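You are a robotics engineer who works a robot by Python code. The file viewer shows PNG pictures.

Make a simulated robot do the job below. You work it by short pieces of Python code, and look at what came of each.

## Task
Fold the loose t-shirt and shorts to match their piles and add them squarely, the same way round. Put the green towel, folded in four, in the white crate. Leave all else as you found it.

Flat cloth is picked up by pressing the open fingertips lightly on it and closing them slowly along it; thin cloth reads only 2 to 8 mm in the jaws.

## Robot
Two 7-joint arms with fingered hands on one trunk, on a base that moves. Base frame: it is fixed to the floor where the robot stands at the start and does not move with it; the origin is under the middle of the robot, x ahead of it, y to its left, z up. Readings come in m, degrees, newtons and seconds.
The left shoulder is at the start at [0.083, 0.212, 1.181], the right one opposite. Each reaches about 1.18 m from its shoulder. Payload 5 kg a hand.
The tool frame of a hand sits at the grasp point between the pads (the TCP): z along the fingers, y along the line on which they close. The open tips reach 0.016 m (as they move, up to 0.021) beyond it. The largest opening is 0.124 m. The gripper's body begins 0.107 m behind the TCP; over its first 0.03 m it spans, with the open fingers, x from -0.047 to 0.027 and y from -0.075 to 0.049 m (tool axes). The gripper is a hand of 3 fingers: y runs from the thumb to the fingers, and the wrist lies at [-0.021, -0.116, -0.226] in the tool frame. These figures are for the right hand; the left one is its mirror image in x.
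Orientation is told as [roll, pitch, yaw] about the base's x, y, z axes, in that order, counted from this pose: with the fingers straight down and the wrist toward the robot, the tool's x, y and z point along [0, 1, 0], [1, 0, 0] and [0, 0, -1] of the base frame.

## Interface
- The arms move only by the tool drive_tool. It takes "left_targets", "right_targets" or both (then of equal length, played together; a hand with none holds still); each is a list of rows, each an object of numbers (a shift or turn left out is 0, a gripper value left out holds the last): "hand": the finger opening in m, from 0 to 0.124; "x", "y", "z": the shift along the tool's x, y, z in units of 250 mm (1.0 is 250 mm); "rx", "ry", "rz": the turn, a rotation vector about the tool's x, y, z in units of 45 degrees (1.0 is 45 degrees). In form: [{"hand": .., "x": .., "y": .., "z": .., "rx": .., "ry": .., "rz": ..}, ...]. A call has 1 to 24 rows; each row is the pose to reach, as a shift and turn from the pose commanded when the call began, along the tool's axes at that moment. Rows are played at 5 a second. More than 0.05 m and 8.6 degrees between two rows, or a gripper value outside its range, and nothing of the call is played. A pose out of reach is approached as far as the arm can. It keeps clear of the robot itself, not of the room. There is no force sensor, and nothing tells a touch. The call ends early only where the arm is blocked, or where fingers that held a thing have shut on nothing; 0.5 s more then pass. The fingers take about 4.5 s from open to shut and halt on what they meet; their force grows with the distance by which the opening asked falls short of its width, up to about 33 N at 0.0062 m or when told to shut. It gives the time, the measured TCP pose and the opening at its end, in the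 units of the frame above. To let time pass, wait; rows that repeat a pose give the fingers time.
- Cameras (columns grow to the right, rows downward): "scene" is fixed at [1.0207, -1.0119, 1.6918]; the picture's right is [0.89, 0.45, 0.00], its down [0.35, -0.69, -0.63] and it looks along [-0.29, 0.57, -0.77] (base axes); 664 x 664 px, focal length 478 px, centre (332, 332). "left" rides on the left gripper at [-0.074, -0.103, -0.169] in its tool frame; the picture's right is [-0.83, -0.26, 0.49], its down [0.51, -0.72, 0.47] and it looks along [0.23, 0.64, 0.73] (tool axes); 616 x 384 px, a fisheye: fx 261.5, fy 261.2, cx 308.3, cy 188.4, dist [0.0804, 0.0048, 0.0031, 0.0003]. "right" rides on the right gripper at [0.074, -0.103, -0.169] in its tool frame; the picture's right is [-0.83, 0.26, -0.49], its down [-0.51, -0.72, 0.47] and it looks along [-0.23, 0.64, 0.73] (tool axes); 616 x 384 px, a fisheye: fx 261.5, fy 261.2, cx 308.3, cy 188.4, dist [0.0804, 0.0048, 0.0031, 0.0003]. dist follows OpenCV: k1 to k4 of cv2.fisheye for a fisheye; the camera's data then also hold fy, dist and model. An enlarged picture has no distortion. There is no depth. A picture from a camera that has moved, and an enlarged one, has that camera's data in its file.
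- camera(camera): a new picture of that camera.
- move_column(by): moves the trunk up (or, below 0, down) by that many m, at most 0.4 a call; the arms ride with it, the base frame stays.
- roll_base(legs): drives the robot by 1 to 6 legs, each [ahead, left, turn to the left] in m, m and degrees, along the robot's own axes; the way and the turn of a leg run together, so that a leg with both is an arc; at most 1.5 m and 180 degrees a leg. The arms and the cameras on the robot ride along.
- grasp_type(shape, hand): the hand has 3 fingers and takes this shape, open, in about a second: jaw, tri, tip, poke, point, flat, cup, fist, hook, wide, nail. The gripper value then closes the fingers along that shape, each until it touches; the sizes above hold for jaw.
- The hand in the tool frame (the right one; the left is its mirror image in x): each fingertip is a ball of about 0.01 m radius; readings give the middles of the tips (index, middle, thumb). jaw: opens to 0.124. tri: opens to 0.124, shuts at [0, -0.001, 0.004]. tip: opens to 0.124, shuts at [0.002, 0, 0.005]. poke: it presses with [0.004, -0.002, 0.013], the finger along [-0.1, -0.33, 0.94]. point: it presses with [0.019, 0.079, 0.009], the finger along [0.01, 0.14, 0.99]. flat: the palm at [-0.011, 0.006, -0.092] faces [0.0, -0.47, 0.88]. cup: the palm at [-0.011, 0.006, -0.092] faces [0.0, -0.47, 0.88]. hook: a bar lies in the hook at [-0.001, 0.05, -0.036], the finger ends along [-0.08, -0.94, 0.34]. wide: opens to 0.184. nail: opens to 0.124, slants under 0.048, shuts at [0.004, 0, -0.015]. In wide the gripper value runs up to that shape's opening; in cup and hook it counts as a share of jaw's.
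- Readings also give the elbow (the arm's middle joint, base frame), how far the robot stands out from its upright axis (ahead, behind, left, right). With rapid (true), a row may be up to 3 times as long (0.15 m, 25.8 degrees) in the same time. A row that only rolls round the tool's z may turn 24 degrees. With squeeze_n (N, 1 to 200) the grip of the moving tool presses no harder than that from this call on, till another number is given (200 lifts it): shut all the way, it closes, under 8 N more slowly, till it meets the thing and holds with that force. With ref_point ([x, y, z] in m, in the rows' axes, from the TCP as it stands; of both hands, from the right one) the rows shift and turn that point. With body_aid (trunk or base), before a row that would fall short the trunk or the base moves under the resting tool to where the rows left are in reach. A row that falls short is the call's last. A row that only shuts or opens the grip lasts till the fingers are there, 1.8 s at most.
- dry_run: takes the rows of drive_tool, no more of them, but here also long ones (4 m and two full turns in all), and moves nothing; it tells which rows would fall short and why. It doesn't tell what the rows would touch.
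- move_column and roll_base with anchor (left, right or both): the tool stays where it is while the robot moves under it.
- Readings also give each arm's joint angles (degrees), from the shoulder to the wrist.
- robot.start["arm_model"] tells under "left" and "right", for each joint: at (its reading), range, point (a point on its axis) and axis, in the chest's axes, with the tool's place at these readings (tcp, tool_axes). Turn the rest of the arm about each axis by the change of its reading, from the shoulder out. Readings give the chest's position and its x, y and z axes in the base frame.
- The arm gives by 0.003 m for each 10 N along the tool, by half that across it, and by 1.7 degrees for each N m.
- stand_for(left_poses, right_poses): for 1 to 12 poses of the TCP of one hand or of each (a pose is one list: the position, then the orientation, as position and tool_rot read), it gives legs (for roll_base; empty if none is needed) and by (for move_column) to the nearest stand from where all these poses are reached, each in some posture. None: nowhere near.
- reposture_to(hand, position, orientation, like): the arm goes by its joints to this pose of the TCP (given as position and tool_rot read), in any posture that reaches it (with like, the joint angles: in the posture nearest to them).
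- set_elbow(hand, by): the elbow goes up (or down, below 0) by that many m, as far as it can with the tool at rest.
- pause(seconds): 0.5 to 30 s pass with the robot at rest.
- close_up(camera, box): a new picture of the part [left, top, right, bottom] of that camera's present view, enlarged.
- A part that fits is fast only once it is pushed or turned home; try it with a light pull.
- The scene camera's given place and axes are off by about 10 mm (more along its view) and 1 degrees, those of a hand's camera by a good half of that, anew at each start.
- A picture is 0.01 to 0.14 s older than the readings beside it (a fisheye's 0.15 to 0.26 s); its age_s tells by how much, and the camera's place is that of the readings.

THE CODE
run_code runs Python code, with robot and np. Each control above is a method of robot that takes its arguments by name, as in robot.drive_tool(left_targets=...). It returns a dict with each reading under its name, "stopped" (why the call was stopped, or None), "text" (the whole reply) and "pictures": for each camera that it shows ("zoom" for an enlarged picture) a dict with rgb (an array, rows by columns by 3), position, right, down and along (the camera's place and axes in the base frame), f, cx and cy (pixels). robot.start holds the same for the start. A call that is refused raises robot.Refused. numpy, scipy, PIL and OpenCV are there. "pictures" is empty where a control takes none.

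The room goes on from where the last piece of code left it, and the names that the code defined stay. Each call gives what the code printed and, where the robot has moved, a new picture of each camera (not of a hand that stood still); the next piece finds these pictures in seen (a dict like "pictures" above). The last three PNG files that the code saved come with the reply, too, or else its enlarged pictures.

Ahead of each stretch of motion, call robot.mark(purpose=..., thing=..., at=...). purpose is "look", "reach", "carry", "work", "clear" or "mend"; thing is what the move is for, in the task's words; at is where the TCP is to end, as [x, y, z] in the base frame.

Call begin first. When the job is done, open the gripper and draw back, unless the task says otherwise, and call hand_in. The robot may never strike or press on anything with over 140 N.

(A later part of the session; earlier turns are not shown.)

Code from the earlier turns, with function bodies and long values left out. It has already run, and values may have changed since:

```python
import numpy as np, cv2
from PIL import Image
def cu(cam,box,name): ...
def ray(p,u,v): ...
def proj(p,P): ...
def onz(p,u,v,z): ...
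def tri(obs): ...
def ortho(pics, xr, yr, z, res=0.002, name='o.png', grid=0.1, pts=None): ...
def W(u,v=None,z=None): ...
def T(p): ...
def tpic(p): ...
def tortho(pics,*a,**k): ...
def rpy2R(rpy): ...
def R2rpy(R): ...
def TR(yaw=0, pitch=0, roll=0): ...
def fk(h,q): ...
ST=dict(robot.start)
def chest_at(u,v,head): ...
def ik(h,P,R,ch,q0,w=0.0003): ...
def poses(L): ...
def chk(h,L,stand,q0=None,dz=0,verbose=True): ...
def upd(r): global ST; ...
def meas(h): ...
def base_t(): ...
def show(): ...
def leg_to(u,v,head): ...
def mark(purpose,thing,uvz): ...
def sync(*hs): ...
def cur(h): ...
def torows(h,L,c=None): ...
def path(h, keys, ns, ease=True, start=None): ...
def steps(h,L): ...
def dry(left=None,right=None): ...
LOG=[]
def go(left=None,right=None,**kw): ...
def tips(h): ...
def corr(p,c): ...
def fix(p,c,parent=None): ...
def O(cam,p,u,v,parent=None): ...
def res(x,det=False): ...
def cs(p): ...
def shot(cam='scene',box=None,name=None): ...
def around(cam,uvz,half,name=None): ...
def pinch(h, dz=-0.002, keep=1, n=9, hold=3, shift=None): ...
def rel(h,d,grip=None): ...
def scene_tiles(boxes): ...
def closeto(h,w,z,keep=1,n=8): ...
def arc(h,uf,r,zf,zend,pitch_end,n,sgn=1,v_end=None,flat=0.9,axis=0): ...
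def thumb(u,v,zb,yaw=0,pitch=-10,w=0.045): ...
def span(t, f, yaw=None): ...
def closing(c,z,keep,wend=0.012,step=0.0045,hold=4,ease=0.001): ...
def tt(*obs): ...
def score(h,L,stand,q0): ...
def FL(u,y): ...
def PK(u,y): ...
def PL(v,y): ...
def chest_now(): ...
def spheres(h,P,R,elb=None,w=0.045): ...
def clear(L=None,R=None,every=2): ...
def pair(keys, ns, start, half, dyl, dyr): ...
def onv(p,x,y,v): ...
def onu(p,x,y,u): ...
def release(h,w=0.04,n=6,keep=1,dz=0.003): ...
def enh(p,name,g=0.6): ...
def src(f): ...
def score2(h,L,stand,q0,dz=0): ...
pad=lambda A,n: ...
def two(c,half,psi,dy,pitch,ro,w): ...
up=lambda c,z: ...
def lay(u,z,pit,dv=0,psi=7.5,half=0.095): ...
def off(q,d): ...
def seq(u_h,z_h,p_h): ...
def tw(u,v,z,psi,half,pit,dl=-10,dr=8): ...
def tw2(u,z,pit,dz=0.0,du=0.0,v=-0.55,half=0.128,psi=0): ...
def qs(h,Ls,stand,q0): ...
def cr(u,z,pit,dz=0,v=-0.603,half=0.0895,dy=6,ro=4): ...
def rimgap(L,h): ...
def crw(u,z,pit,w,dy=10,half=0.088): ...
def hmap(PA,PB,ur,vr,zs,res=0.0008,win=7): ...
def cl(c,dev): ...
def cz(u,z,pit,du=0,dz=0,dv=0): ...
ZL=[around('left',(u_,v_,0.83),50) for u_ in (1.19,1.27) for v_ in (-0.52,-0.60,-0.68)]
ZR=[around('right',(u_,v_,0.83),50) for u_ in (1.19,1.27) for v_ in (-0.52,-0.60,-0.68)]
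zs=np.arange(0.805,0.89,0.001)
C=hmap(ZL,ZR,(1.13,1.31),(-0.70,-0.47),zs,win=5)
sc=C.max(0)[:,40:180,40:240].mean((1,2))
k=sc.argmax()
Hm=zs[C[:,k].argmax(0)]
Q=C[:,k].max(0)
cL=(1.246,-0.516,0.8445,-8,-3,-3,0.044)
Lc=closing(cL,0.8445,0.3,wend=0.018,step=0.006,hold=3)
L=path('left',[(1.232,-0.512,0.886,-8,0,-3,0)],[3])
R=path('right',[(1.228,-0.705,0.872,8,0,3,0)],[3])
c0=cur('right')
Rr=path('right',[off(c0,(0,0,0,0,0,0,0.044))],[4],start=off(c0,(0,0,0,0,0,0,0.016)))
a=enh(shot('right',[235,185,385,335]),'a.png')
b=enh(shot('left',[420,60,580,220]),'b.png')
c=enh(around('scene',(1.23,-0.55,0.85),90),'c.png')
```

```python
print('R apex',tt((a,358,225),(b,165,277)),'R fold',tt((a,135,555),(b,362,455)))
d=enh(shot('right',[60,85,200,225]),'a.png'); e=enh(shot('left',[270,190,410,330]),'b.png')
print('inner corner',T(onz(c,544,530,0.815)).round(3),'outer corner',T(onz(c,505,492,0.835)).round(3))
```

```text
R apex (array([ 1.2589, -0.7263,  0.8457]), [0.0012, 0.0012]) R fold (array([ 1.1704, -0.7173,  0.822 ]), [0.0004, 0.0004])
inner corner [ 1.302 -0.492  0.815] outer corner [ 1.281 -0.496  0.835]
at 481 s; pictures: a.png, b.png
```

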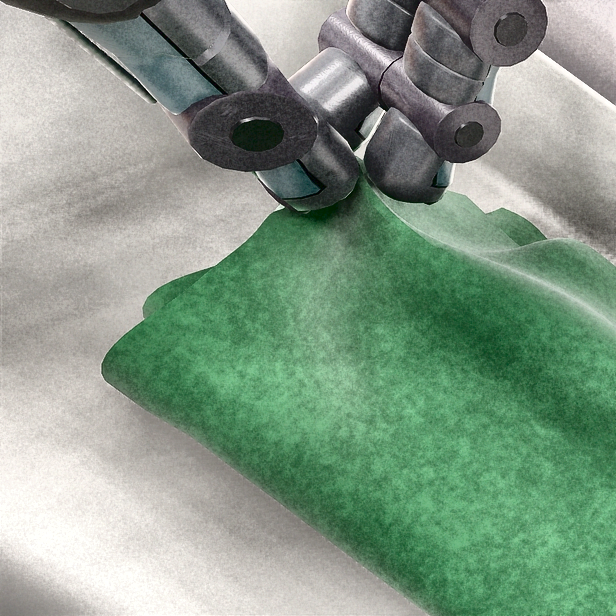

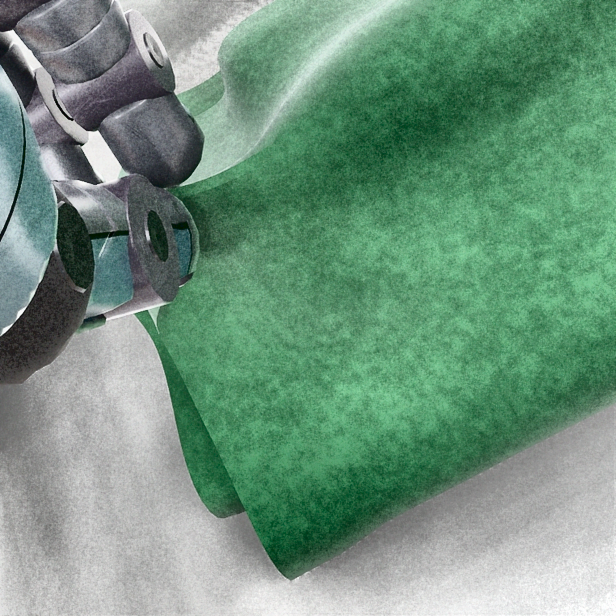

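```python
cR=(1.243,-0.703,0.8345,7,-1,2,0.05)
R=path('right',[(1.24,-0.703,0.862,7,-1,2,0.05),cR],[2,4]); clear(None,R)
go(None,np.r_[R,closing(cR,0.835,0.0,wend=0.02,step=0.005,hold=3)],squeeze_n=13)
cL=(1.243,-0.511,0.8355,-7,-1,-2,0.05)
L=path('left',[(1.243,-0.511,0.866,-7,-1,-2,0.0)],[3]); go(L,None)
L=path('left',[(1.243,-0.511,0.864,-7,-1,-2,0.048),cL],[5,4],start=off(cur('left'),(0,0,0,0,0,0,0.012))); clear(L,None)
go(np.r_[L,closing(cL,0.836,0.0,wend=0.02,step=0.005,hold=3)],None,squeeze_n=13)
K=[(np.array((1.215,-0.511,0.885,-7,-8,-2,0)),np.array((1.215,-0.703,0.885,7,-8,2,0)))]
L=path('left',[k[0] for k in K],[5]); R=path('right',[k[1] for k in K],[5]); go(L,R)
a=enh(around('scene',(1.23,-0.55,0.85),90),'a.png'); b=enh(shot('left',[250,64,570,384]),'b.png'); c=enh(shot('right',[60,64,380,384]),'c.png')
```

```text
gap (np.float64(0.048), 0, 8, 8) max u (np.float64(1.323), 'right', 5, 2) lowest body (np.float64(0.873), 'right', 5, 4)
right meas-cmd [-0.0002 -0.0008 -0.0005] w 0.0191 tips [[0.008, 0.0192, 0.0054], [-0.0159, 0.0203, 0.0033], [0.0015, -0.0169, 0.0033]]
left meas-cmd [ 0.0008 -0.0004  0.    ] w 0.0042 tips [[-0.0079, 0.0131, 0.0047], [0.0145, 0.008, 0.0029], [-0.0003, -0.0071, 0.002]]
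gap (np.float64(0.039), 8, 8, 8) max u (np.float64(1.323), 'right', 8, 2) lowest body (np.float64(0.874), 'left', 8, 4)
left meas-cmd [ 0.001  -0.0001  0.0005] w 0.0111 tips [[-0.0081, 0.0142, 0.004], [0.0161, 0.0139, 0.0039], [-0.0014, -0.01, 0.0022]]
left meas-cmd [0.0007 0.0002 0.0004] w 0.0086 tips [[-0.0094, 0.014, 0.0035], [0.0144, 0.0127, 0.0044], [-0.0014, -0.01, 0.0022]]
right meas-cmd [ 0.0009 -0.0004 -0.0007] w 0.0183 tips [[0.0088, 0.018, 0.0046], [-0.0149, 0.0195, 0.0041], [0.0015, -0.0169, 0.0033]]
at 495 s; pictures: scene, right, left, a.png, b.png, c.png
```

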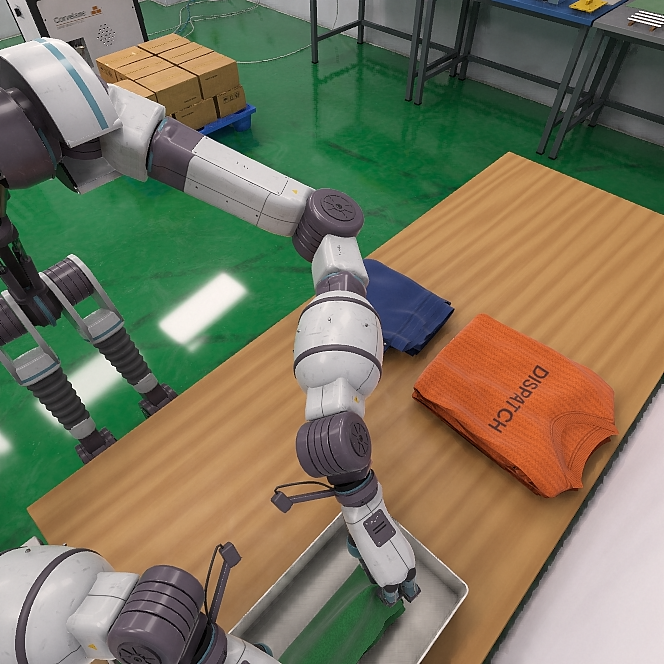

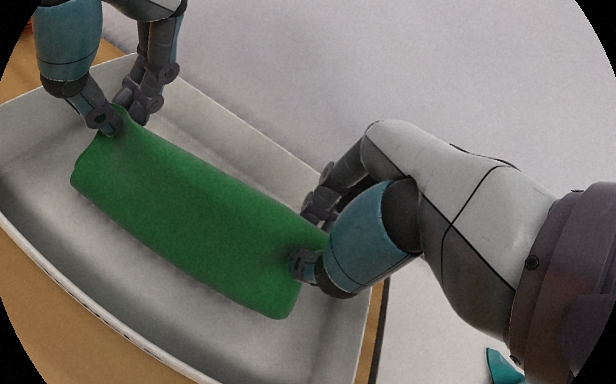

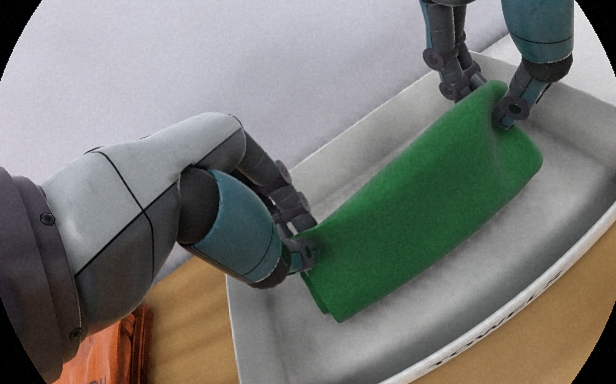

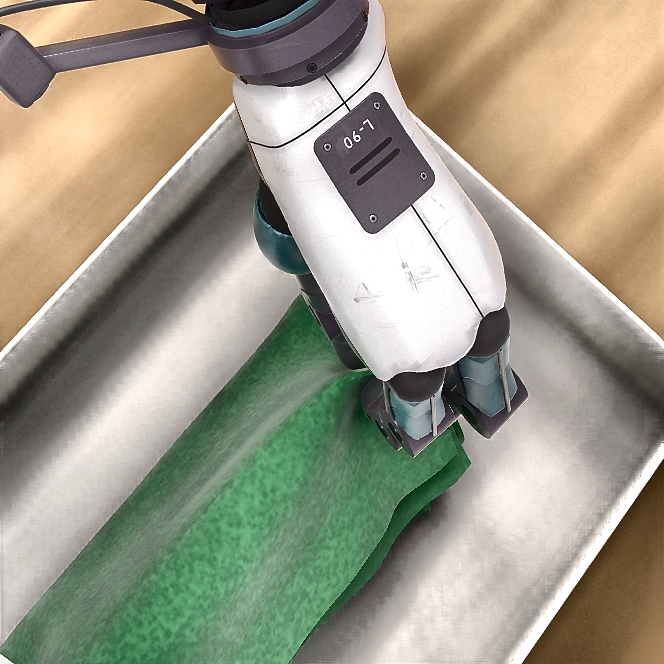

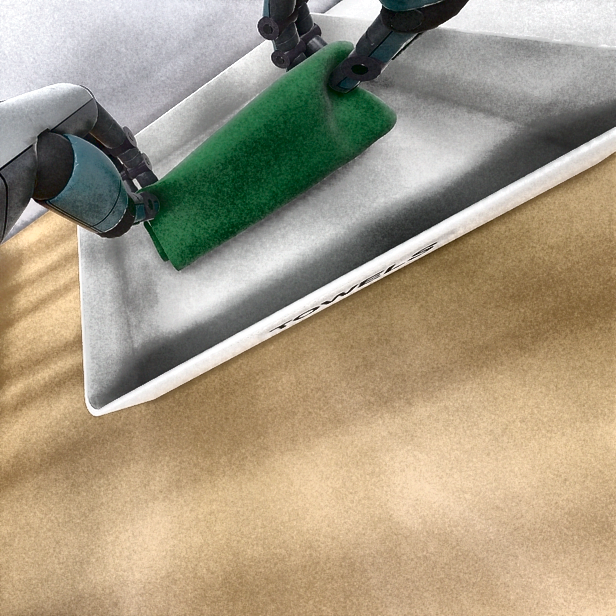

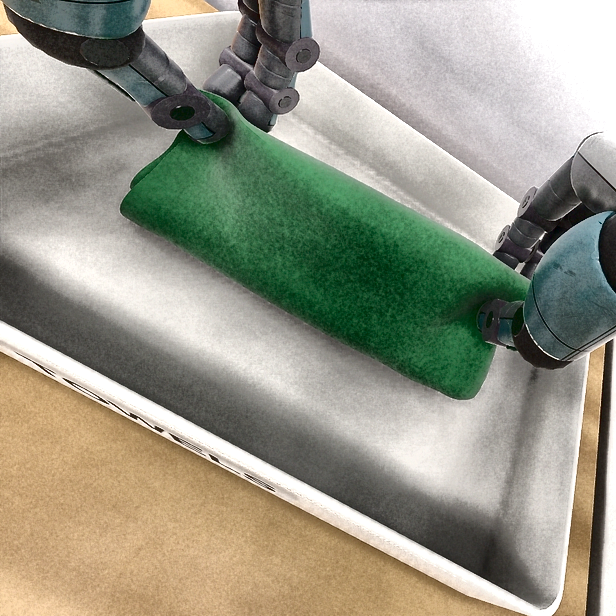

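```python
K=[(np.array((1.20,-0.511,0.985,-7,-20,-2,0)),np.array((1.20,-0.703,0.985,7,-20,2,0)))]
L=path('left',[k[0] for k in K],[6]); R=path('right',[k[1] for k in K],[6]); go(L,R)
a=enh(around('scene',(1.22,-0.55,0.92),100),'a.png'); b=enh(shot('left',[250,64,570,384]),'b.png'); c=enh(shot('right',[60,64,380,384]),'c.png')
```

```text
left meas-cmd [0.001  0.0004 0.0001] w 0.0069 tips [[-0.0082, 0.0133, 0.0045], [0.0144, 0.0127, 0.0044], [-0.0014, -0.01, 0.0022]]
right meas-cmd [ 0.0005 -0.0001 -0.0005] w 0.0183 tips [[0.0088, 0.018, 0.0046], [-0.0149, 0.0195, 0.0041], [0.0029, -0.0161, 0.0025]]
at 497 s; pictures: scene, right, left, a.png, b.png, c.png
```

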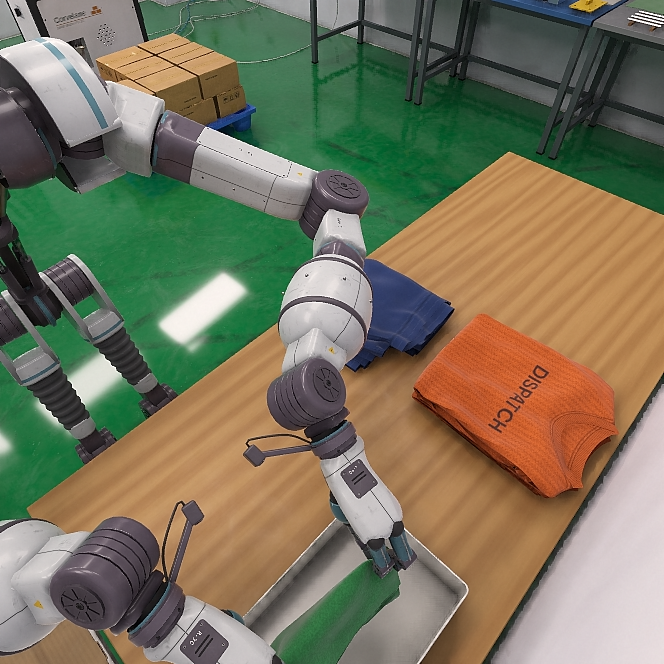

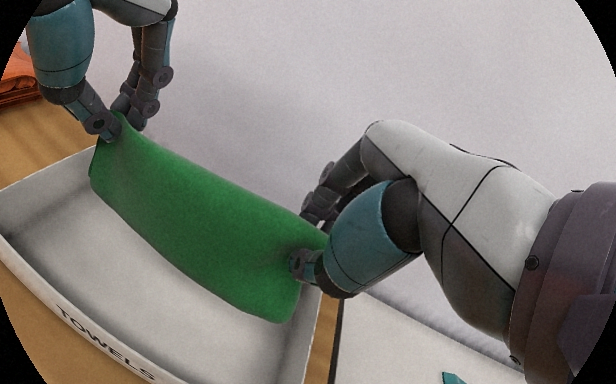

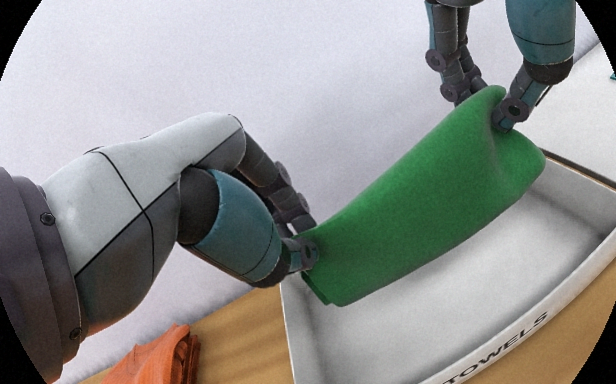

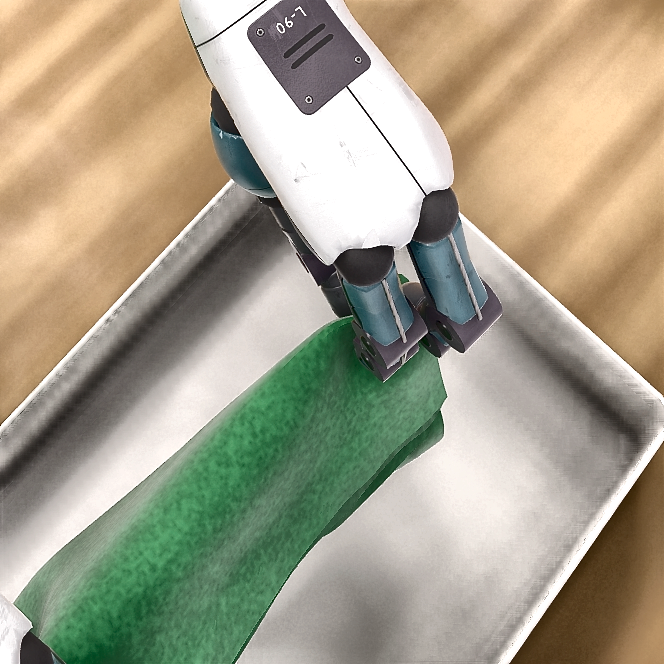

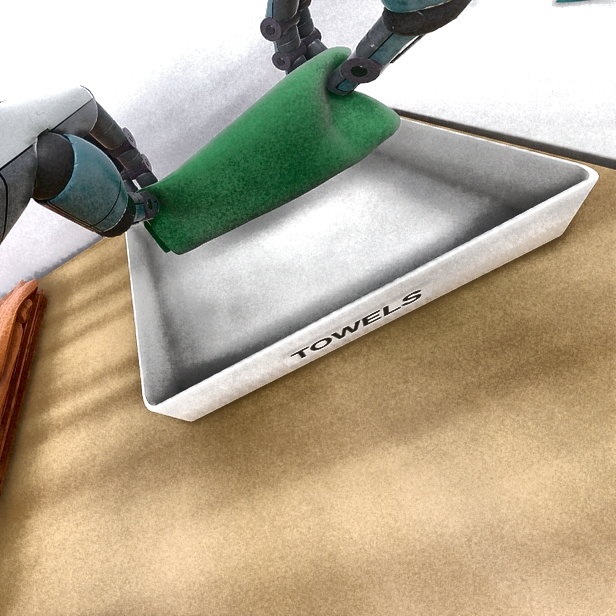

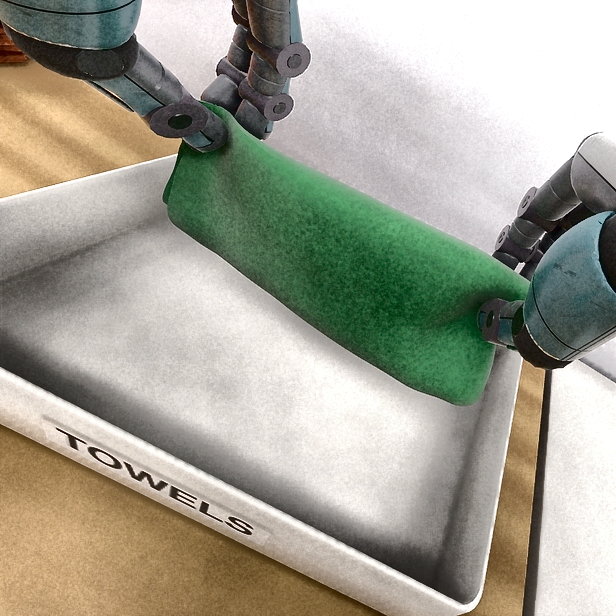

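```python
mark('mend','green towel',(0.975,-0.607,0.845))
def two2(u,z,pit): return np.array((u,-0.511,z,-7,pit,-2,0)),np.array((u,-0.703,z,7,pit,2,0))
K=[two2(1.16,1.025,-8)]
L=path('left',[k[0] for k in K],[4]); R=path('right',[k[1] for k in K],[4]); go(L,R)
upd(robot.roll_base(legs=[[-0.21,0,0]])); sync(); show()
K=[two2(0.93,0.92,3),two2(0.965,0.865,6),two2(0.975,0.842,4)]
L=path('left',[k[0] for k in K],[5,4,3]); R=path('right',[k[1] for k in K],[5,4,3]); clear(L,R); go(L,R)
a=enh(around('scene',(0.96,-0.6,0.83),100),'a.png'); b=enh(shot('left',[250,64,570,384]),'b.png'); c=enh(shot('right',[60,64,380,384]),'c.png')
```

```text
left meas-cmd [ 0.0004 -0.0007 -0.0002] w 0.0067 tips [[-0.0082, 0.0133, 0.0045], [0.0147, 0.0107, 0.0044], [-0.0014, -0.01, 0.0022]]
right meas-cmd [ 0.0002 -0.0007 -0.0003] w 0.0181 tips [[0.0098, 0.018, 0.0047], [-0.0147, 0.0185, 0.0039], [0.0016, -0.0165, 0.0026]]
left uvz [ 0.9497 -0.5127  1.0246] yaw,pitch,roll [-6.9 -8.1 -2. ] w 0.0067 q [ 88  39 -70 102  40 -69  56] elb [ 0.55 -0.11  1.18]
right uvz [ 0.9496 -0.7048  1.0243] yaw,pitch,roll [ 7.  -8.   1.8] w 0.0181 q [ 68  30 -41 102  29 -81  38] elb [ 0.52 -1.03  1.04]
base [ 0.1307 -0.6028  0.3   ] chest [ 0.1626 -0.6038  1.3155] t 500.3
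gap (np.float64(0.033), 8, 8, 8) max u (np.float64(1.057), 'right', 11, 2) lowest body (np.float64(0.886), 'left', 11, 4)
left meas-cmd [-0.0003 -0.0008  0.0002] w 0.0067 tips [[-0.0083, 0.0122, 0.0048], [0.0147, 0.0107, 0.0044], [-0.0014, -0.01, 0.0022]]
right meas-cmd [-0.0007 -0.0001  0.0007] w 0.0181 tips [[0.0098, 0.018, 0.0047], [-0.0147, 0.0185, 0.0039], [0.0016, -0.0165, 0.0026]]
at 504 s; pictures: scene, right, left, a.png, b.png, c.png
```

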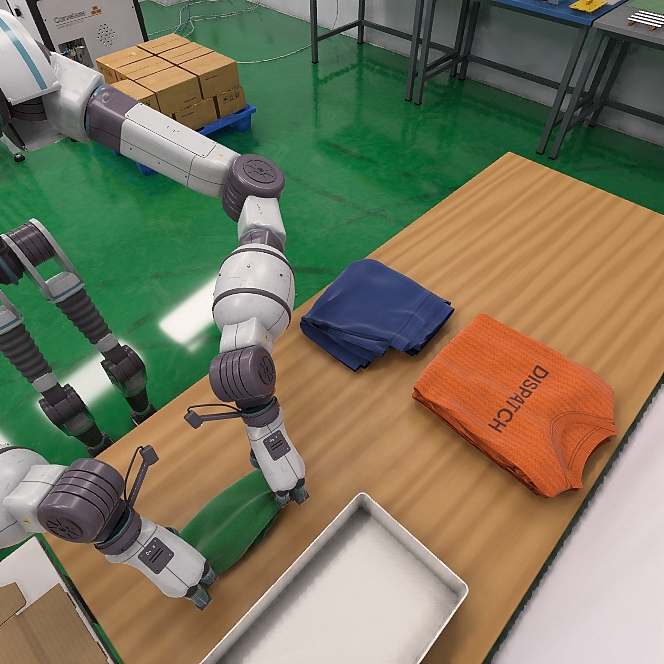

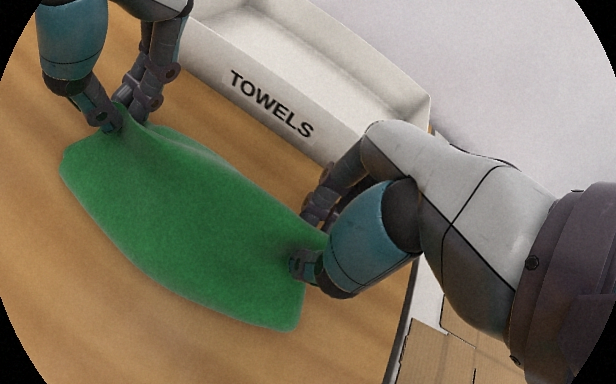

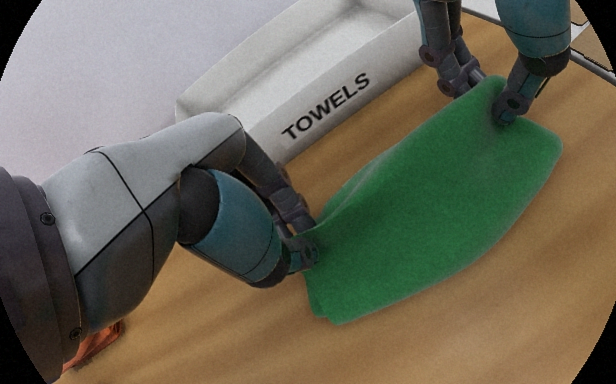

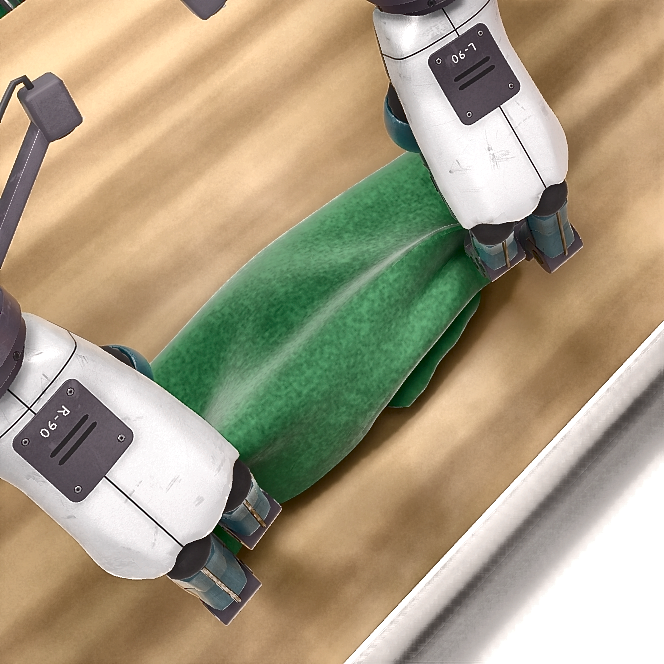

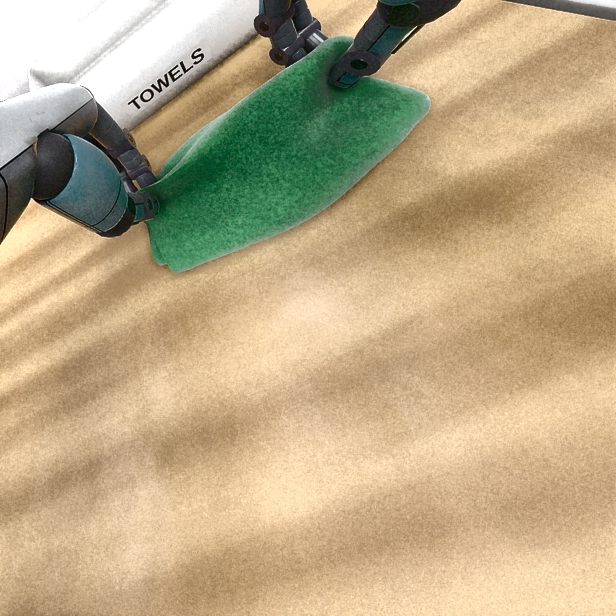

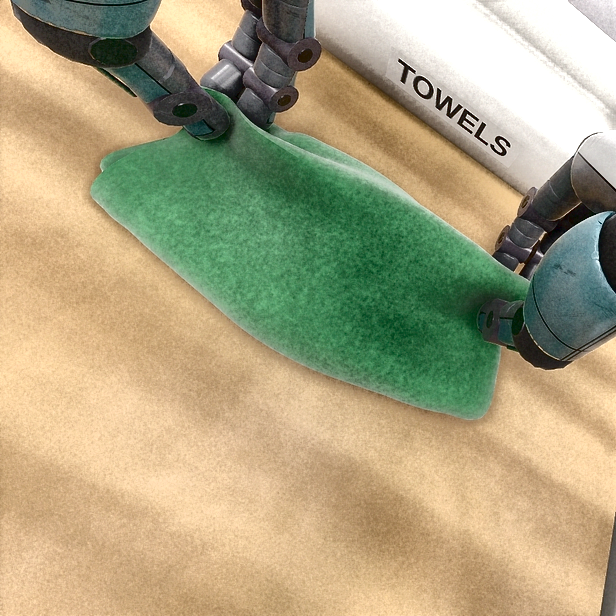

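```python
c0=cur('right'); rows=[off(c0,(0,0,-0.008)),off(c0,(0,0,-0.015))]
for i in range(1,9):
    w=0.02+0.055*i/8; rows.append(off(c0,((w-0.02)/2,0.0,-0.016,0,-1,0,w)))
rows=np.array(rows)
R2=path('right',[off(rows[-1],(0,-0.005,0.05)),(1.0,-0.80,0.92,60,0,0,0.05)],[4,9],start=rows[-1])
R=np.r_[rows,R2]; print(steps('right',R)); clear(None,R); go(None,R)
a=enh(around('scene',(0.97,-0.62,0.83),100),'a.png'); b=enh(around('right',(0.97,-0.71,0.82),75),'b.png')
```

```text
(np.float64(0.01679771712805927), np.float64(8.825940373249951))
gap (np.float64(0.035), 0, 8, 8) max u (np.float64(1.084), 'right', 14, 2) lowest body (np.float64(0.869), 'right', 2, 4)
Traceback (most recent call last):
  File "code182", line 6, in <module>
    R=np.r_[rows,R2]; print(steps('right',R)); clear(None,R); go(None,R)
                                                              ~~^^^^^^^^
  File "code12", line 37, in go
    assert len(L)==n and s[0]<=0.0499*m and s[1]<=8.55*m,(h,s,len(L))
           ^^^^^^^^^^^^^^^^^^^^^^^^^^^^^^^^^^^^^^^^^^^^^
AssertionError: ('right', (np.float64(0.01679771712805927), np.float64(8.825940373249951)), 23)
at 504 s; pictures: none, as the robot has not moved
```

```python
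R2=path('right',[off(rows[-1],(0,-0.005,0.05)),(1.0,-0.80,0.92,60,0,0,0.05)],[4,10],start=rows[-1])
R=np.r_[rows,R2]; go(None,R)
a=enh(around('scene',(0.97,-0.62,0.83),100),'a.png'); b=enh(around('right',(0.97,-0.71,0.82),75),'b.png')
```

```text
right meas-cmd [-0.0013 -0.0002  0.001 ] w 0.0502 tips [[0.0087, 0.0347, 0.0046], [-0.0148, 0.0352, 0.0049], [-0.0007, -0.0351, 0.0028]]
at 509 s; pictures: scene, right, a.png, b.png
```

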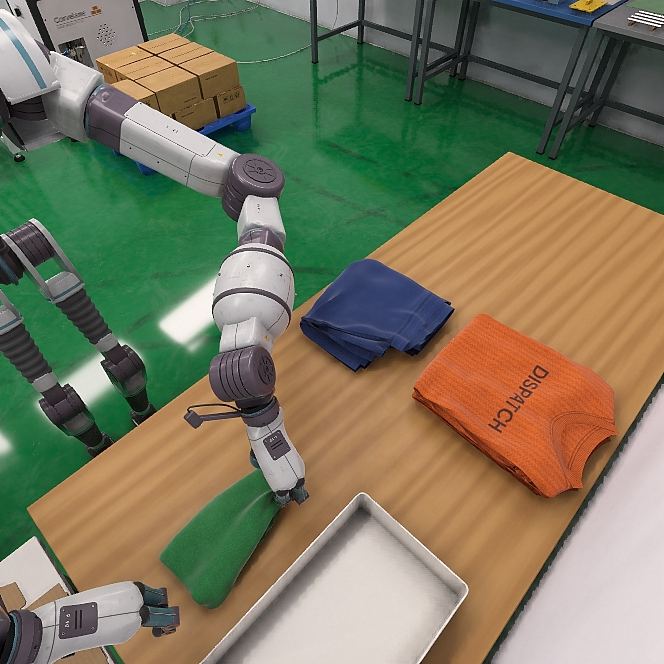

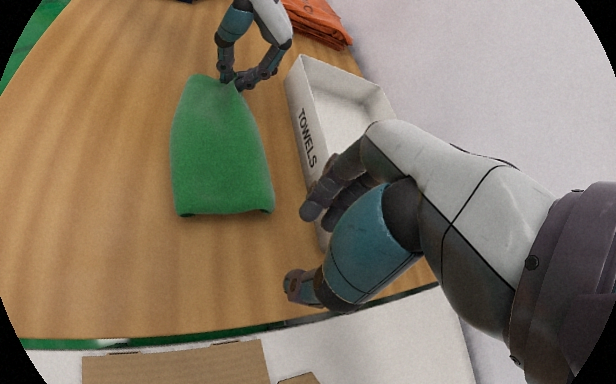

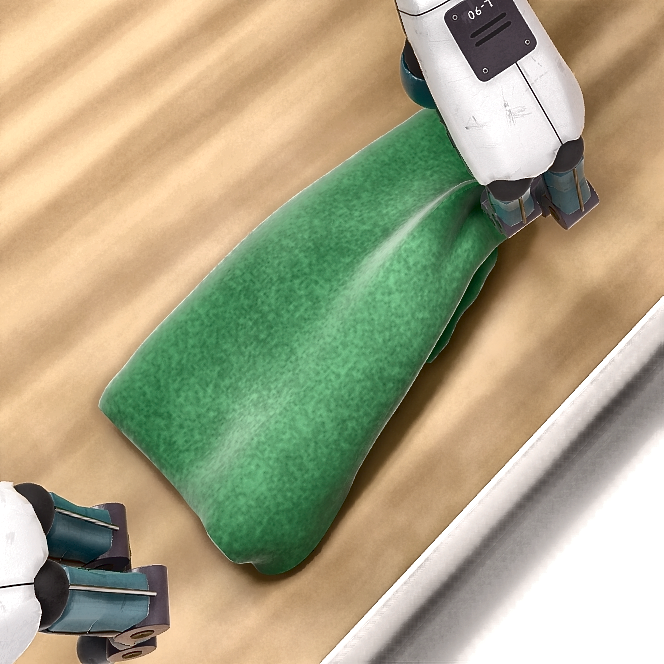

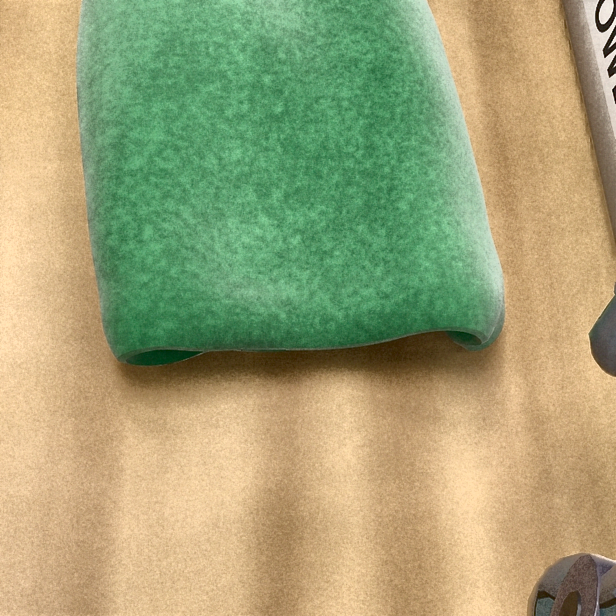

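```python
print('near fold',tt((b,117,358),(a,99,405)),'far',tt((b,490,343),(a,255,565)))
for px in [(150,462),(185,505),(207,537)]:
    print(px,[T(onz(a,*px,z)).round(3) for z in (0.815,0.83)])
for px in [(230,350),(320,348),(400,338),(440,331)]:
    print(px,[T(onz(b,*px,z)).round(3) for z in (0.81,0.82,0.83)])
c=enh(shot('right',[165,175,285,255]),'c.png',0.5)
```

```text
near fold (array([ 0.9065, -0.7272,  0.8141]), [0.0024, 0.0024]) far (array([ 1.0243, -0.7166,  0.8129]), [0.0025, 0.0025])
(150, 462) [array([ 0.947, -0.723,  0.815]), array([ 0.953, -0.722,  0.83 ])]
(185, 505) [array([ 0.976, -0.722,  0.815]), array([ 0.981, -0.722,  0.83 ])]
(207, 537) [array([ 0.996, -0.723,  0.815]), array([ 1.001, -0.723,  0.83 ])]
(230, 350) [array([ 0.939, -0.724,  0.81 ]), array([ 0.937, -0.728,  0.82 ]), array([ 0.935, -0.733,  0.83 ])]
(320, 348) [array([ 0.966, -0.722,  0.81 ]), array([ 0.964, -0.726,  0.82 ]), array([ 0.961, -0.731,  0.83 ])]
(400, 338) [array([ 0.994, -0.717,  0.81 ]), array([ 0.99 , -0.722,  0.82 ]), array([ 0.986, -0.727,  0.83 ])]
(440, 331) [array([ 1.008, -0.714,  0.81 ]), array([ 1.004, -0.719,  0.82 ]), array([ 1.   , -0.723,  0.83 ])]
at 509 s; pictures: c.png
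```

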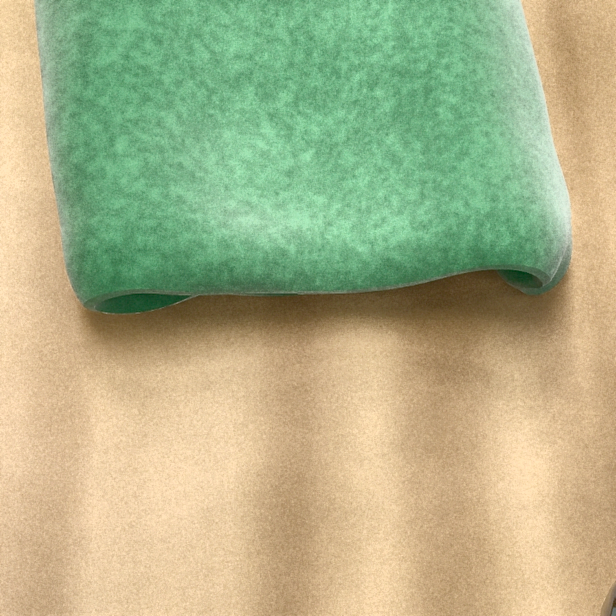

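```python
import inspect
print(show())
```

```text
left uvz [ 0.9745 -0.5118  0.8425] yaw,pitch,roll [-7.   4.  -2.1] w 0.0067 q [ 82  32 -75  82  44 -61  48] elb [ 0.56 -0.17  1.12]
right uvz [ 0.9987 -0.8002  0.921 ] yaw,pitch,roll [60.   0.  -0.1] w 0.0502 q [ 74  31 -41  69  74 -73 -41] elb [ 0.54 -1.04  1.08]
base [ 0.1307 -0.6028  0.3   ] chest [ 0.1613 -0.6037  1.316 ] t 509.2
None
at 509 s; pictures: none, as the robot has not moved
```

```python
p1=enh(around('scene',(0.97,-0.61,0.81),75),'a.png')
p2=enh(shot('right'),'b.png')
p3=enh(shot('left'),'c.png')
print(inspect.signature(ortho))
```

```text
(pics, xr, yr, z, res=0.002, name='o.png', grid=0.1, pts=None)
at 509 s; pictures: a.png, b.png, c.png
```

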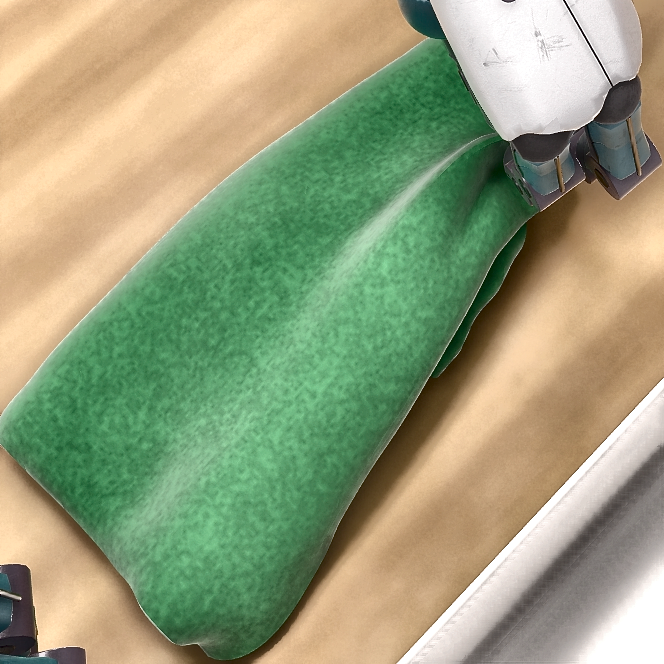

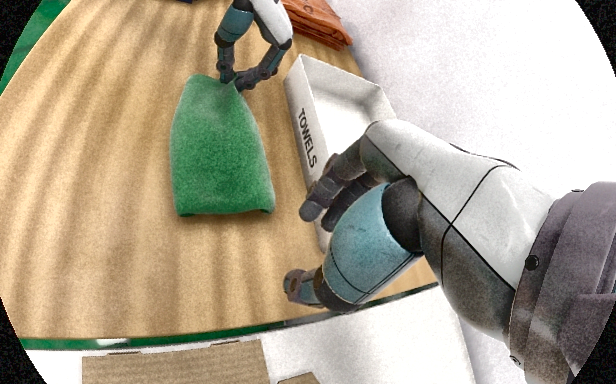

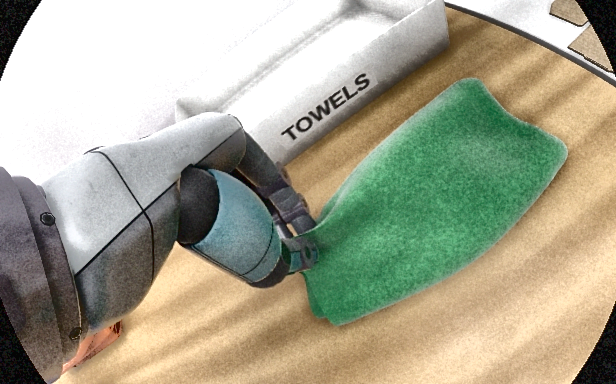

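```python
p2=enh(shot('right',[160,160,290,245]),'b.png')
p3=enh(shot('left',[270,220,380,340]),'c.png')
p1=enh(around('scene',(0.97,-0.71,0.81),45),'a.png')
```

```text
at 509 s; pictures: b.png, c.png, a.png
```

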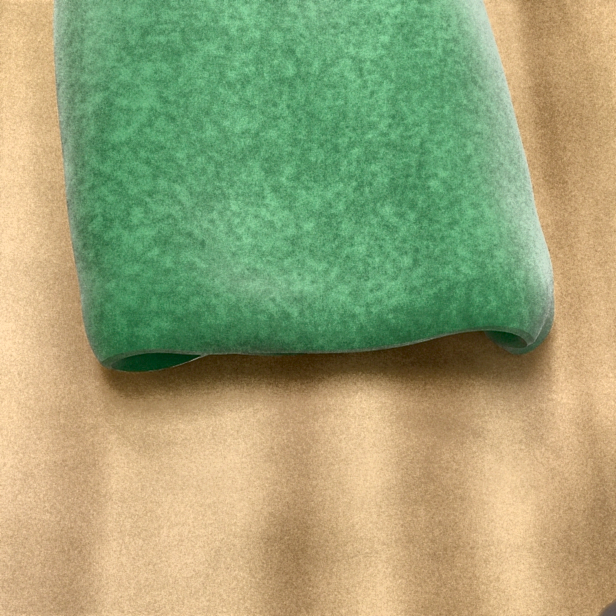

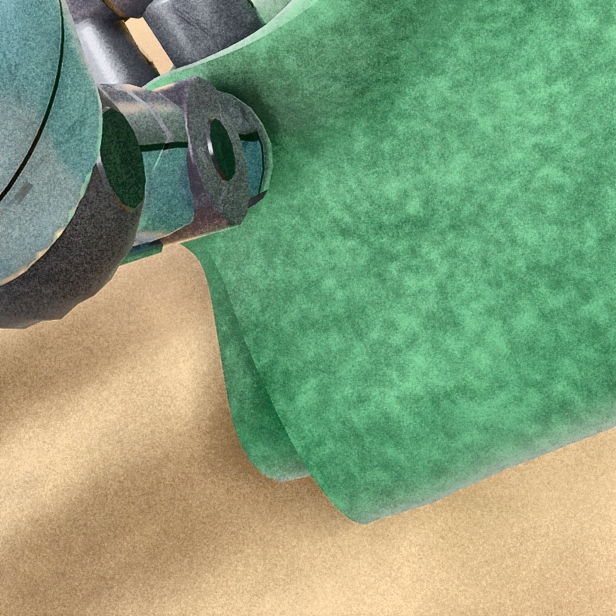

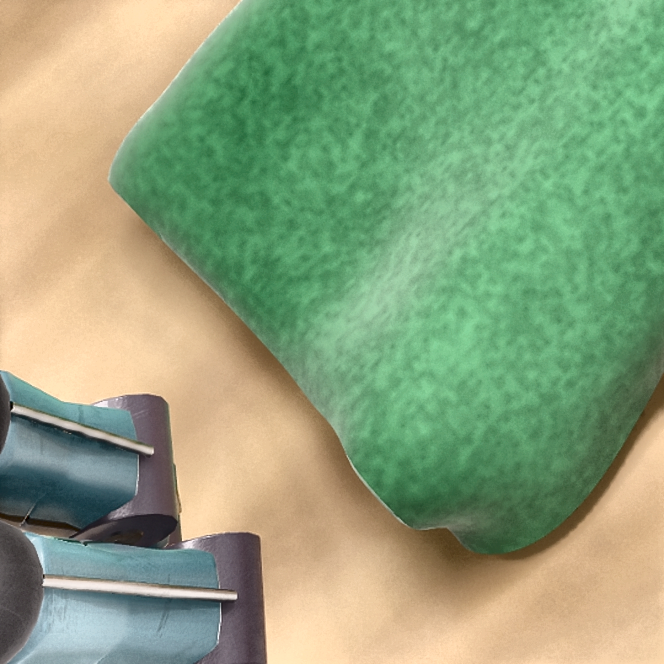

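```python
print(ST['right_fingertips'])
for pit in (-15,-20,-25,-30,-35):
  for w in (0.05,0.03,0.005):
    q=thumb(0.985,-0.735,0.8005,yaw=88,pitch=pit,w=w)
    S=spheres('right',W(*q[:3]),TR(*q[3:6]),None,max(w,0.01))
    print(pit,w,np.round(q[:3],3),[ (round(c[2]-r,3)) for c,r in S])
S=spheres('right',np.zeros(3),np.eye(3),None,0.05)
for c,r in S: print(np.round(c,3),r)
print([ (h,w,t) for h,w,t in LOG[-12:]])
```

```text
[[0.0087, 0.0347, 0.0046], [-0.0148, 0.0352, 0.0049], [-0.0007, -0.0351, 0.0028]]
-15 0.05 [ 0.986 -0.702  0.823] [np.float64(0.808), np.float64(0.798), np.float64(0.841), np.float64(0.882), np.float64(0.847), np.float64(0.892), np.float64(0.909), np.float64(0.951), np.float64(0.938), np.float64(0.942)]
-15 0.03 [ 0.986 -0.711  0.82 ] [np.float64(0.803), np.float64(0.798), np.float64(0.839), np.float64(0.88), np.float64(0.844), np.float64(0.889), np.float64(0.906), np.float64(0.949), np.float64(0.935), np.float64(0.94)]
-15 0.005 [ 0.985 -0.723  0.817] [np.float64(0.797), np.float64(0.797), np.float64(0.835), np.float64(0.876), np.float64(0.841), np.float64(0.886), np.float64(0.903), np.float64(0.946), np.float64(0.932), np.float64(0.936)]
-20 0.05 [ 0.986 -0.703  0.826] [np.float64(0.814), np.float64(0.798), np.float64(0.848), np.float64(0.886), np.float64(0.844), np.float64(0.891), np.float64(0.903), np.float64(0.939), np.float64(0.928), np.float64(0.933)]
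-20 0.03 [ 0.986 -0.712  0.823] [np.float64(0.807), np.float64(0.798), np.float64(0.845), np.float64(0.882), np.float64(0.84), np.float64(0.887), np.float64(0.9), np.float64(0.935), np.float64(0.924), np.float64(0.93)]
-20 0.005 [ 0.985 -0.724  0.818] [np.float64(0.8), np.float64(0.797), np.float64(0.84), np.float64(0.878), np.float64(0.836), np.float64(0.883), np.float64(0.895), np.float64(0.931), np.float64(0.92), np.float64(0.926)]
-25 0.05 [ 0.986 -0.704  0.829] [np.float64(0.82), np.float64(0.798), np.float64(0.854), np.float64(0.889), np.float64(0.84), np.float64(0.889), np.float64(0.896), np.float64(0.924), np.float64(0.916), np.float64(0.924)]
-25 0.03 [ 0.986 -0.713  0.824] [np.float64(0.811), np.float64(0.798), np.float64(0.85), np.float64(0.884), np.float64(0.836), np.float64(0.884), np.float64(0.892), np.float64(0.92), np.float64(0.912), np.float64(0.919)]
-25 0.005 [ 0.985 -0.725  0.819] [np.float64(0.802), np.float64(0.797), np.float64(0.845), np.float64(0.879), np.float64(0.83), np.float64(0.879), np.float64(0.887), np.float64(0.915), np.float64(0.907), np.float64(0.914)]
-30 0.05 [ 0.986 -0.706  0.831] [np.float64(0.825), np.float64(0.798), np.float64(0.86), np.float64(0.89), np.float64(0.836), np.float64(0.886), np.float64(0.889), np.float64(0.909), np.float64(0.904), np.float64(0.913)]
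-30 0.03 [ 0.986 -0.715  0.826] [np.float64(0.815), np.float64(0.798), np.float64(0.855), np.float64(0.885), np.float64(0.831), np.float64(0.881), np.float64(0.884), np.float64(0.904), np.float64(0.899), np.float64(0.908)]
-30 0.005 [ 0.985 -0.725  0.82 ] [np.float64(0.804), np.float64(0.797), np.float64(0.849), np.float64(0.879), np.float64(0.824), np.float64(0.875), np.float64(0.877), np.float64(0.898), np.float64(0.893), np.float64(0.902)]
-35 0.05 [ 0.986 -0.708  0.834] [np.float64(0.831), np.float64(0.798), np.float64(0.865), np.float64(0.891), np.float64(0.831), np.float64(0.882), np.float64(0.88), np.float64(0.892), np.float64(0.891), np.float64(0.901)]
-35 0.03 [ 0.986 -0.716  0.828] [np.float64(0.819), np.float64(0.798), np.float64(0.859), np.float64(0.886), np.float64(0.826), np.float64(0.876), np.float64(0.874), np.float64(0.887), np.float64(0.885), np.float64(0.895)]
-35 0.005 [ 0.985 -0.726  0.821] [np.float64(0.806), np.float64(0.797), np.float64(0.852), np.float64(0.879), np.float64(0.818), np.float64(0.869), np.float64(0.867), np.float64(0.879), np.float64(0.878), np.float64(0.888)]
[0.    0.035 0.004] 0.02
[ 0.    -0.035  0.004] 0.012
[-0.004  0.055 -0.03 ] 0.025
[-0.004  0.035 -0.085] 0.032
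[ 0.    -0.055 -0.06 ] 0.02
[-0.008 -0.01  -0.115] 0.04
[-0.012 -0.055 -0.15 ] 0.045
[-0.021 -0.116 -0.226] 0.06
[ 0.074 -0.103 -0.169] 0.022
[ 0.05 -0.09 -0.16] 0.012
[('right', 0.0191, [[0.008, 0.0192, 0.0054], [-0.0159, 0.0203, 0.0033], [0.0015, -0.0169, 0.0033]]), ('left', 0.0042, [[-0.0079, 0.0131, 0.0047], [0.0145, 0.008, 0.0029], [-0.0003, -0.0071, 0.002]]), ('left', 0.0111, [[-0.0081, 0.0142, 0.004], [0.0161, 0.0139, 0.0039], [-0.0014, -0.01, 0.0022]]), ('left', 0.0086, [[-0.0094, 0.014, 0.0035], [0.0144, 0.0127, 0.0044], [-0.0014, -0.01, 0.0022]]), ('right', 0.0183, [[0.0088, 0.018, 0.0046], [-0.0149, 0.0195, 0.0041], [0.0015, -0.0169, 0.0033]]), ('left', 0.0069, [[-0.0082, 0.0133, 0.0045], [0.0144, 0.0127, 0.0044], [-0.0014, -0.01, 0.0022]]), ('right', 0.0183, [[0.0088, 0.018, 0.0046], [-0.0149, 0.0195, 0.0041], [0.0029, -0.0161, 0.0025]]), ('left', 0.0067, [[-0.0082, 0.0133, 0.0045], [0.0147, 0.0107, 0.0044], [-0.0014, -0.01, 0.0022]]), ('right', 0.0181, [[0.0098, 0.018, 0.0047], [-0.0147, 0.0185, 0.0039], [0.0016, -0.0165, 0.0026]]), ('left', 0.0067, [[-0.0083, 0.0122, 0.0048], [0.0147, 0.0107, 0.0044], [-0.0014, -0.01, 0.0022]]), ('right', 0.0181, [[0.0098, 0.018, 0.0047], [-0.0147, 0.0185, 0.0039], [0.0016, -0.0165, 0.0026]]), ('right', 0.0502, [[0.0087, 0.0347, 0.0046], [-0.0148, 0.0352, 0.0049], [-0.0007, -0.0351, 0.0028]])]
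at 509 s; pictures: none, as the robot has not moved
```

```python
q1=thumb(0.982,-0.765,0.825,yaw=84,pitch=-24,w=0.05)
q2=thumb(0.982,-0.746,0.8025,yaw=88,pitch=-33,w=0.05)
R=path('right',[q1,q2],[7,5]); print(steps('right',R)); dry(right=R); clear(None,R)
```

```text
(np.float64(0.01859867946885669), np.float64(6.6062991718356))
every row is in reach
right fingertips at the last pose, as now bent (base frame): [[0.734, -0.939, 0.85], [0.757, -0.946, 0.85], [0.724, -0.998, 0.814]]
gap (np.float64(0.128), 10, 3, 2) max u (np.float64(1.057), 'left', 11, 2) lowest body (np.float64(0.835), 'right', 11, 4)
at 509 s; pictures: scene
```

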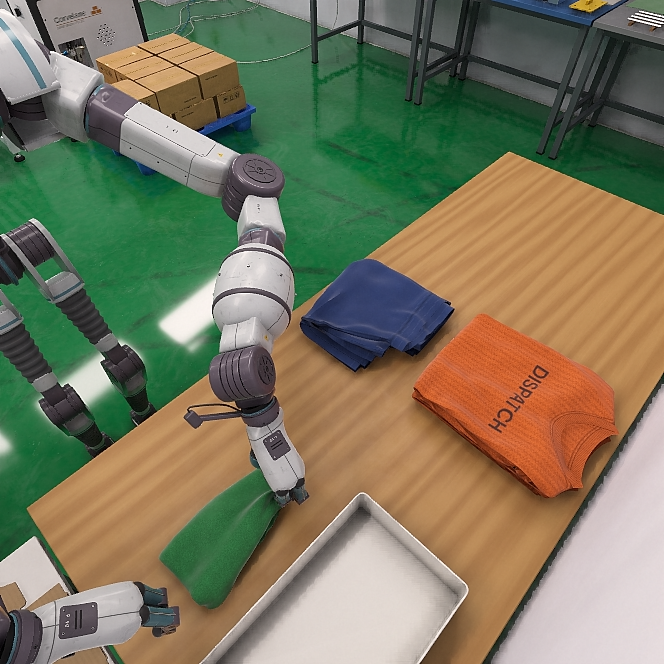

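```python
pa=shot('right',[0,270,320,384],'b.png')
pb=shot('scene',[0,514,150,664],'a.png')
```

```text
at 509 s; pictures: b.png, a.png
```

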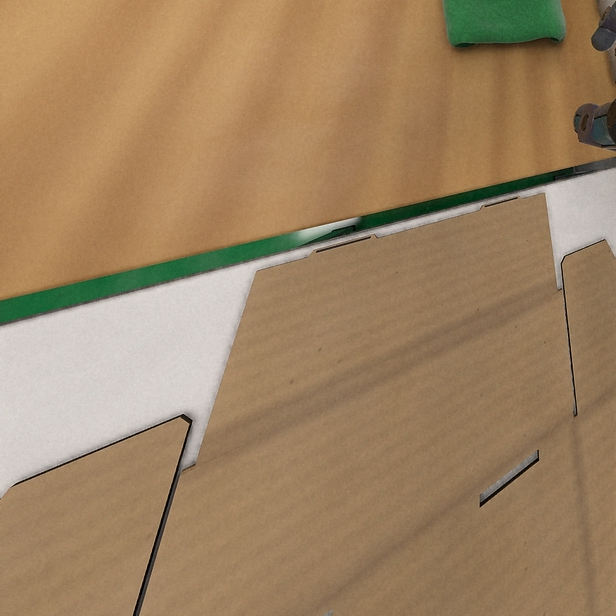

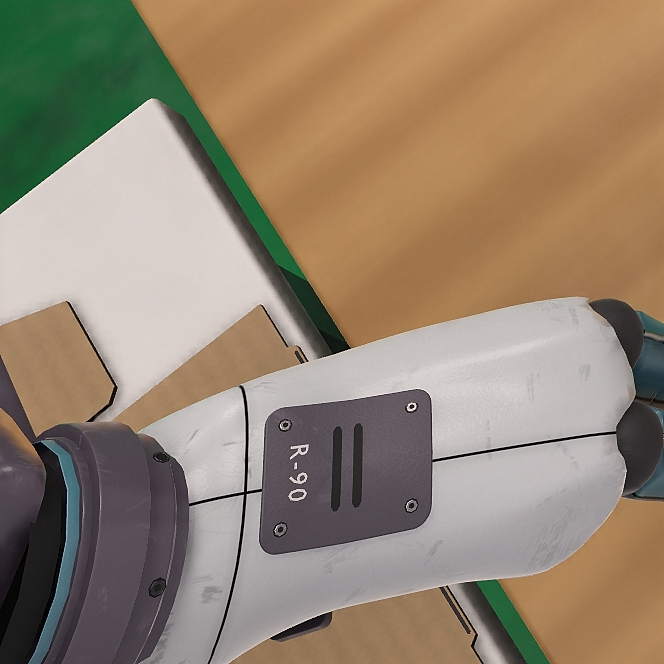

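```python
print(tt((pa,257,270),(pb,262,305)), tt((pa,184,415),(pb,67,301)))
```

```text
(array([ 0.8128, -0.868 ,  0.8036]), [0.0034, 0.0034]) (array([ 0.8488, -0.8785,  0.9663]), [0.0044, 0.0044])
at 509 s; pictures: none, as the robot has not moved
```

```python
print(tt((pa,184,415),(pb,115,388)), tt((pa,10,487),(pb,67,301)), tt((pa,190,422),(pb,108,405)))
for x,y in ((543,195),(563,257),(604,240),(538,452)): print(T(onz(pa,x,y,0.804)).round(3))
```

```text
(array([ 0.809 , -0.9141,  0.8249]), [0.0031, 0.0031]) (array([ 0.7733, -0.9115,  0.8347]), [0.0036, 0.0036]) (array([ 0.8109, -0.9186,  0.8218]), [0.0026, 0.0026])
[ 0.99  -0.871  0.804]
[ 1.004 -0.92   0.804]
[ 1.046 -0.92   0.804]
[ 0.973 -1.013  0.804]
at 509 s; pictures: none, as the robot has not moved
```

```python
mark('mend','green towel',q2[:3])
go(right=R); print(show())
pa=enh(around('right',(0.975,-0.725,0.815),75),'b.png')
pb=enh(around('scene',(0.98,-0.72,0.81),45),'a.png')
```

```text
right meas-cmd [-0.0004  0.0001  0.0005] w 0.0504 tips [[0.0087, 0.0347, 0.0046], [-0.0148, 0.0352, 0.0049], [-0.0004, -0.0355, 0.003]]
left uvz [ 0.9744 -0.5119  0.8427] yaw,pitch,roll [-7.   3.9 -2.1] w 0.0067 q [ 82  32 -75  82  44 -61  48] elb [ 0.56 -0.17  1.12]
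right uvz [ 0.9826 -0.7181  0.8353] yaw,pitch,roll [ 88.  -32.9  -0.2] w 0.0504 q [ 71  17 -28  38 102 -83 -95] elb [ 0.56 -0.94  1.04]
base [ 0.1307 -0.6028  0.3   ] chest [ 0.1611 -0.6038  1.3161] t 512.1
None
at 512 s; pictures: scene, right, b.png, a.png
```

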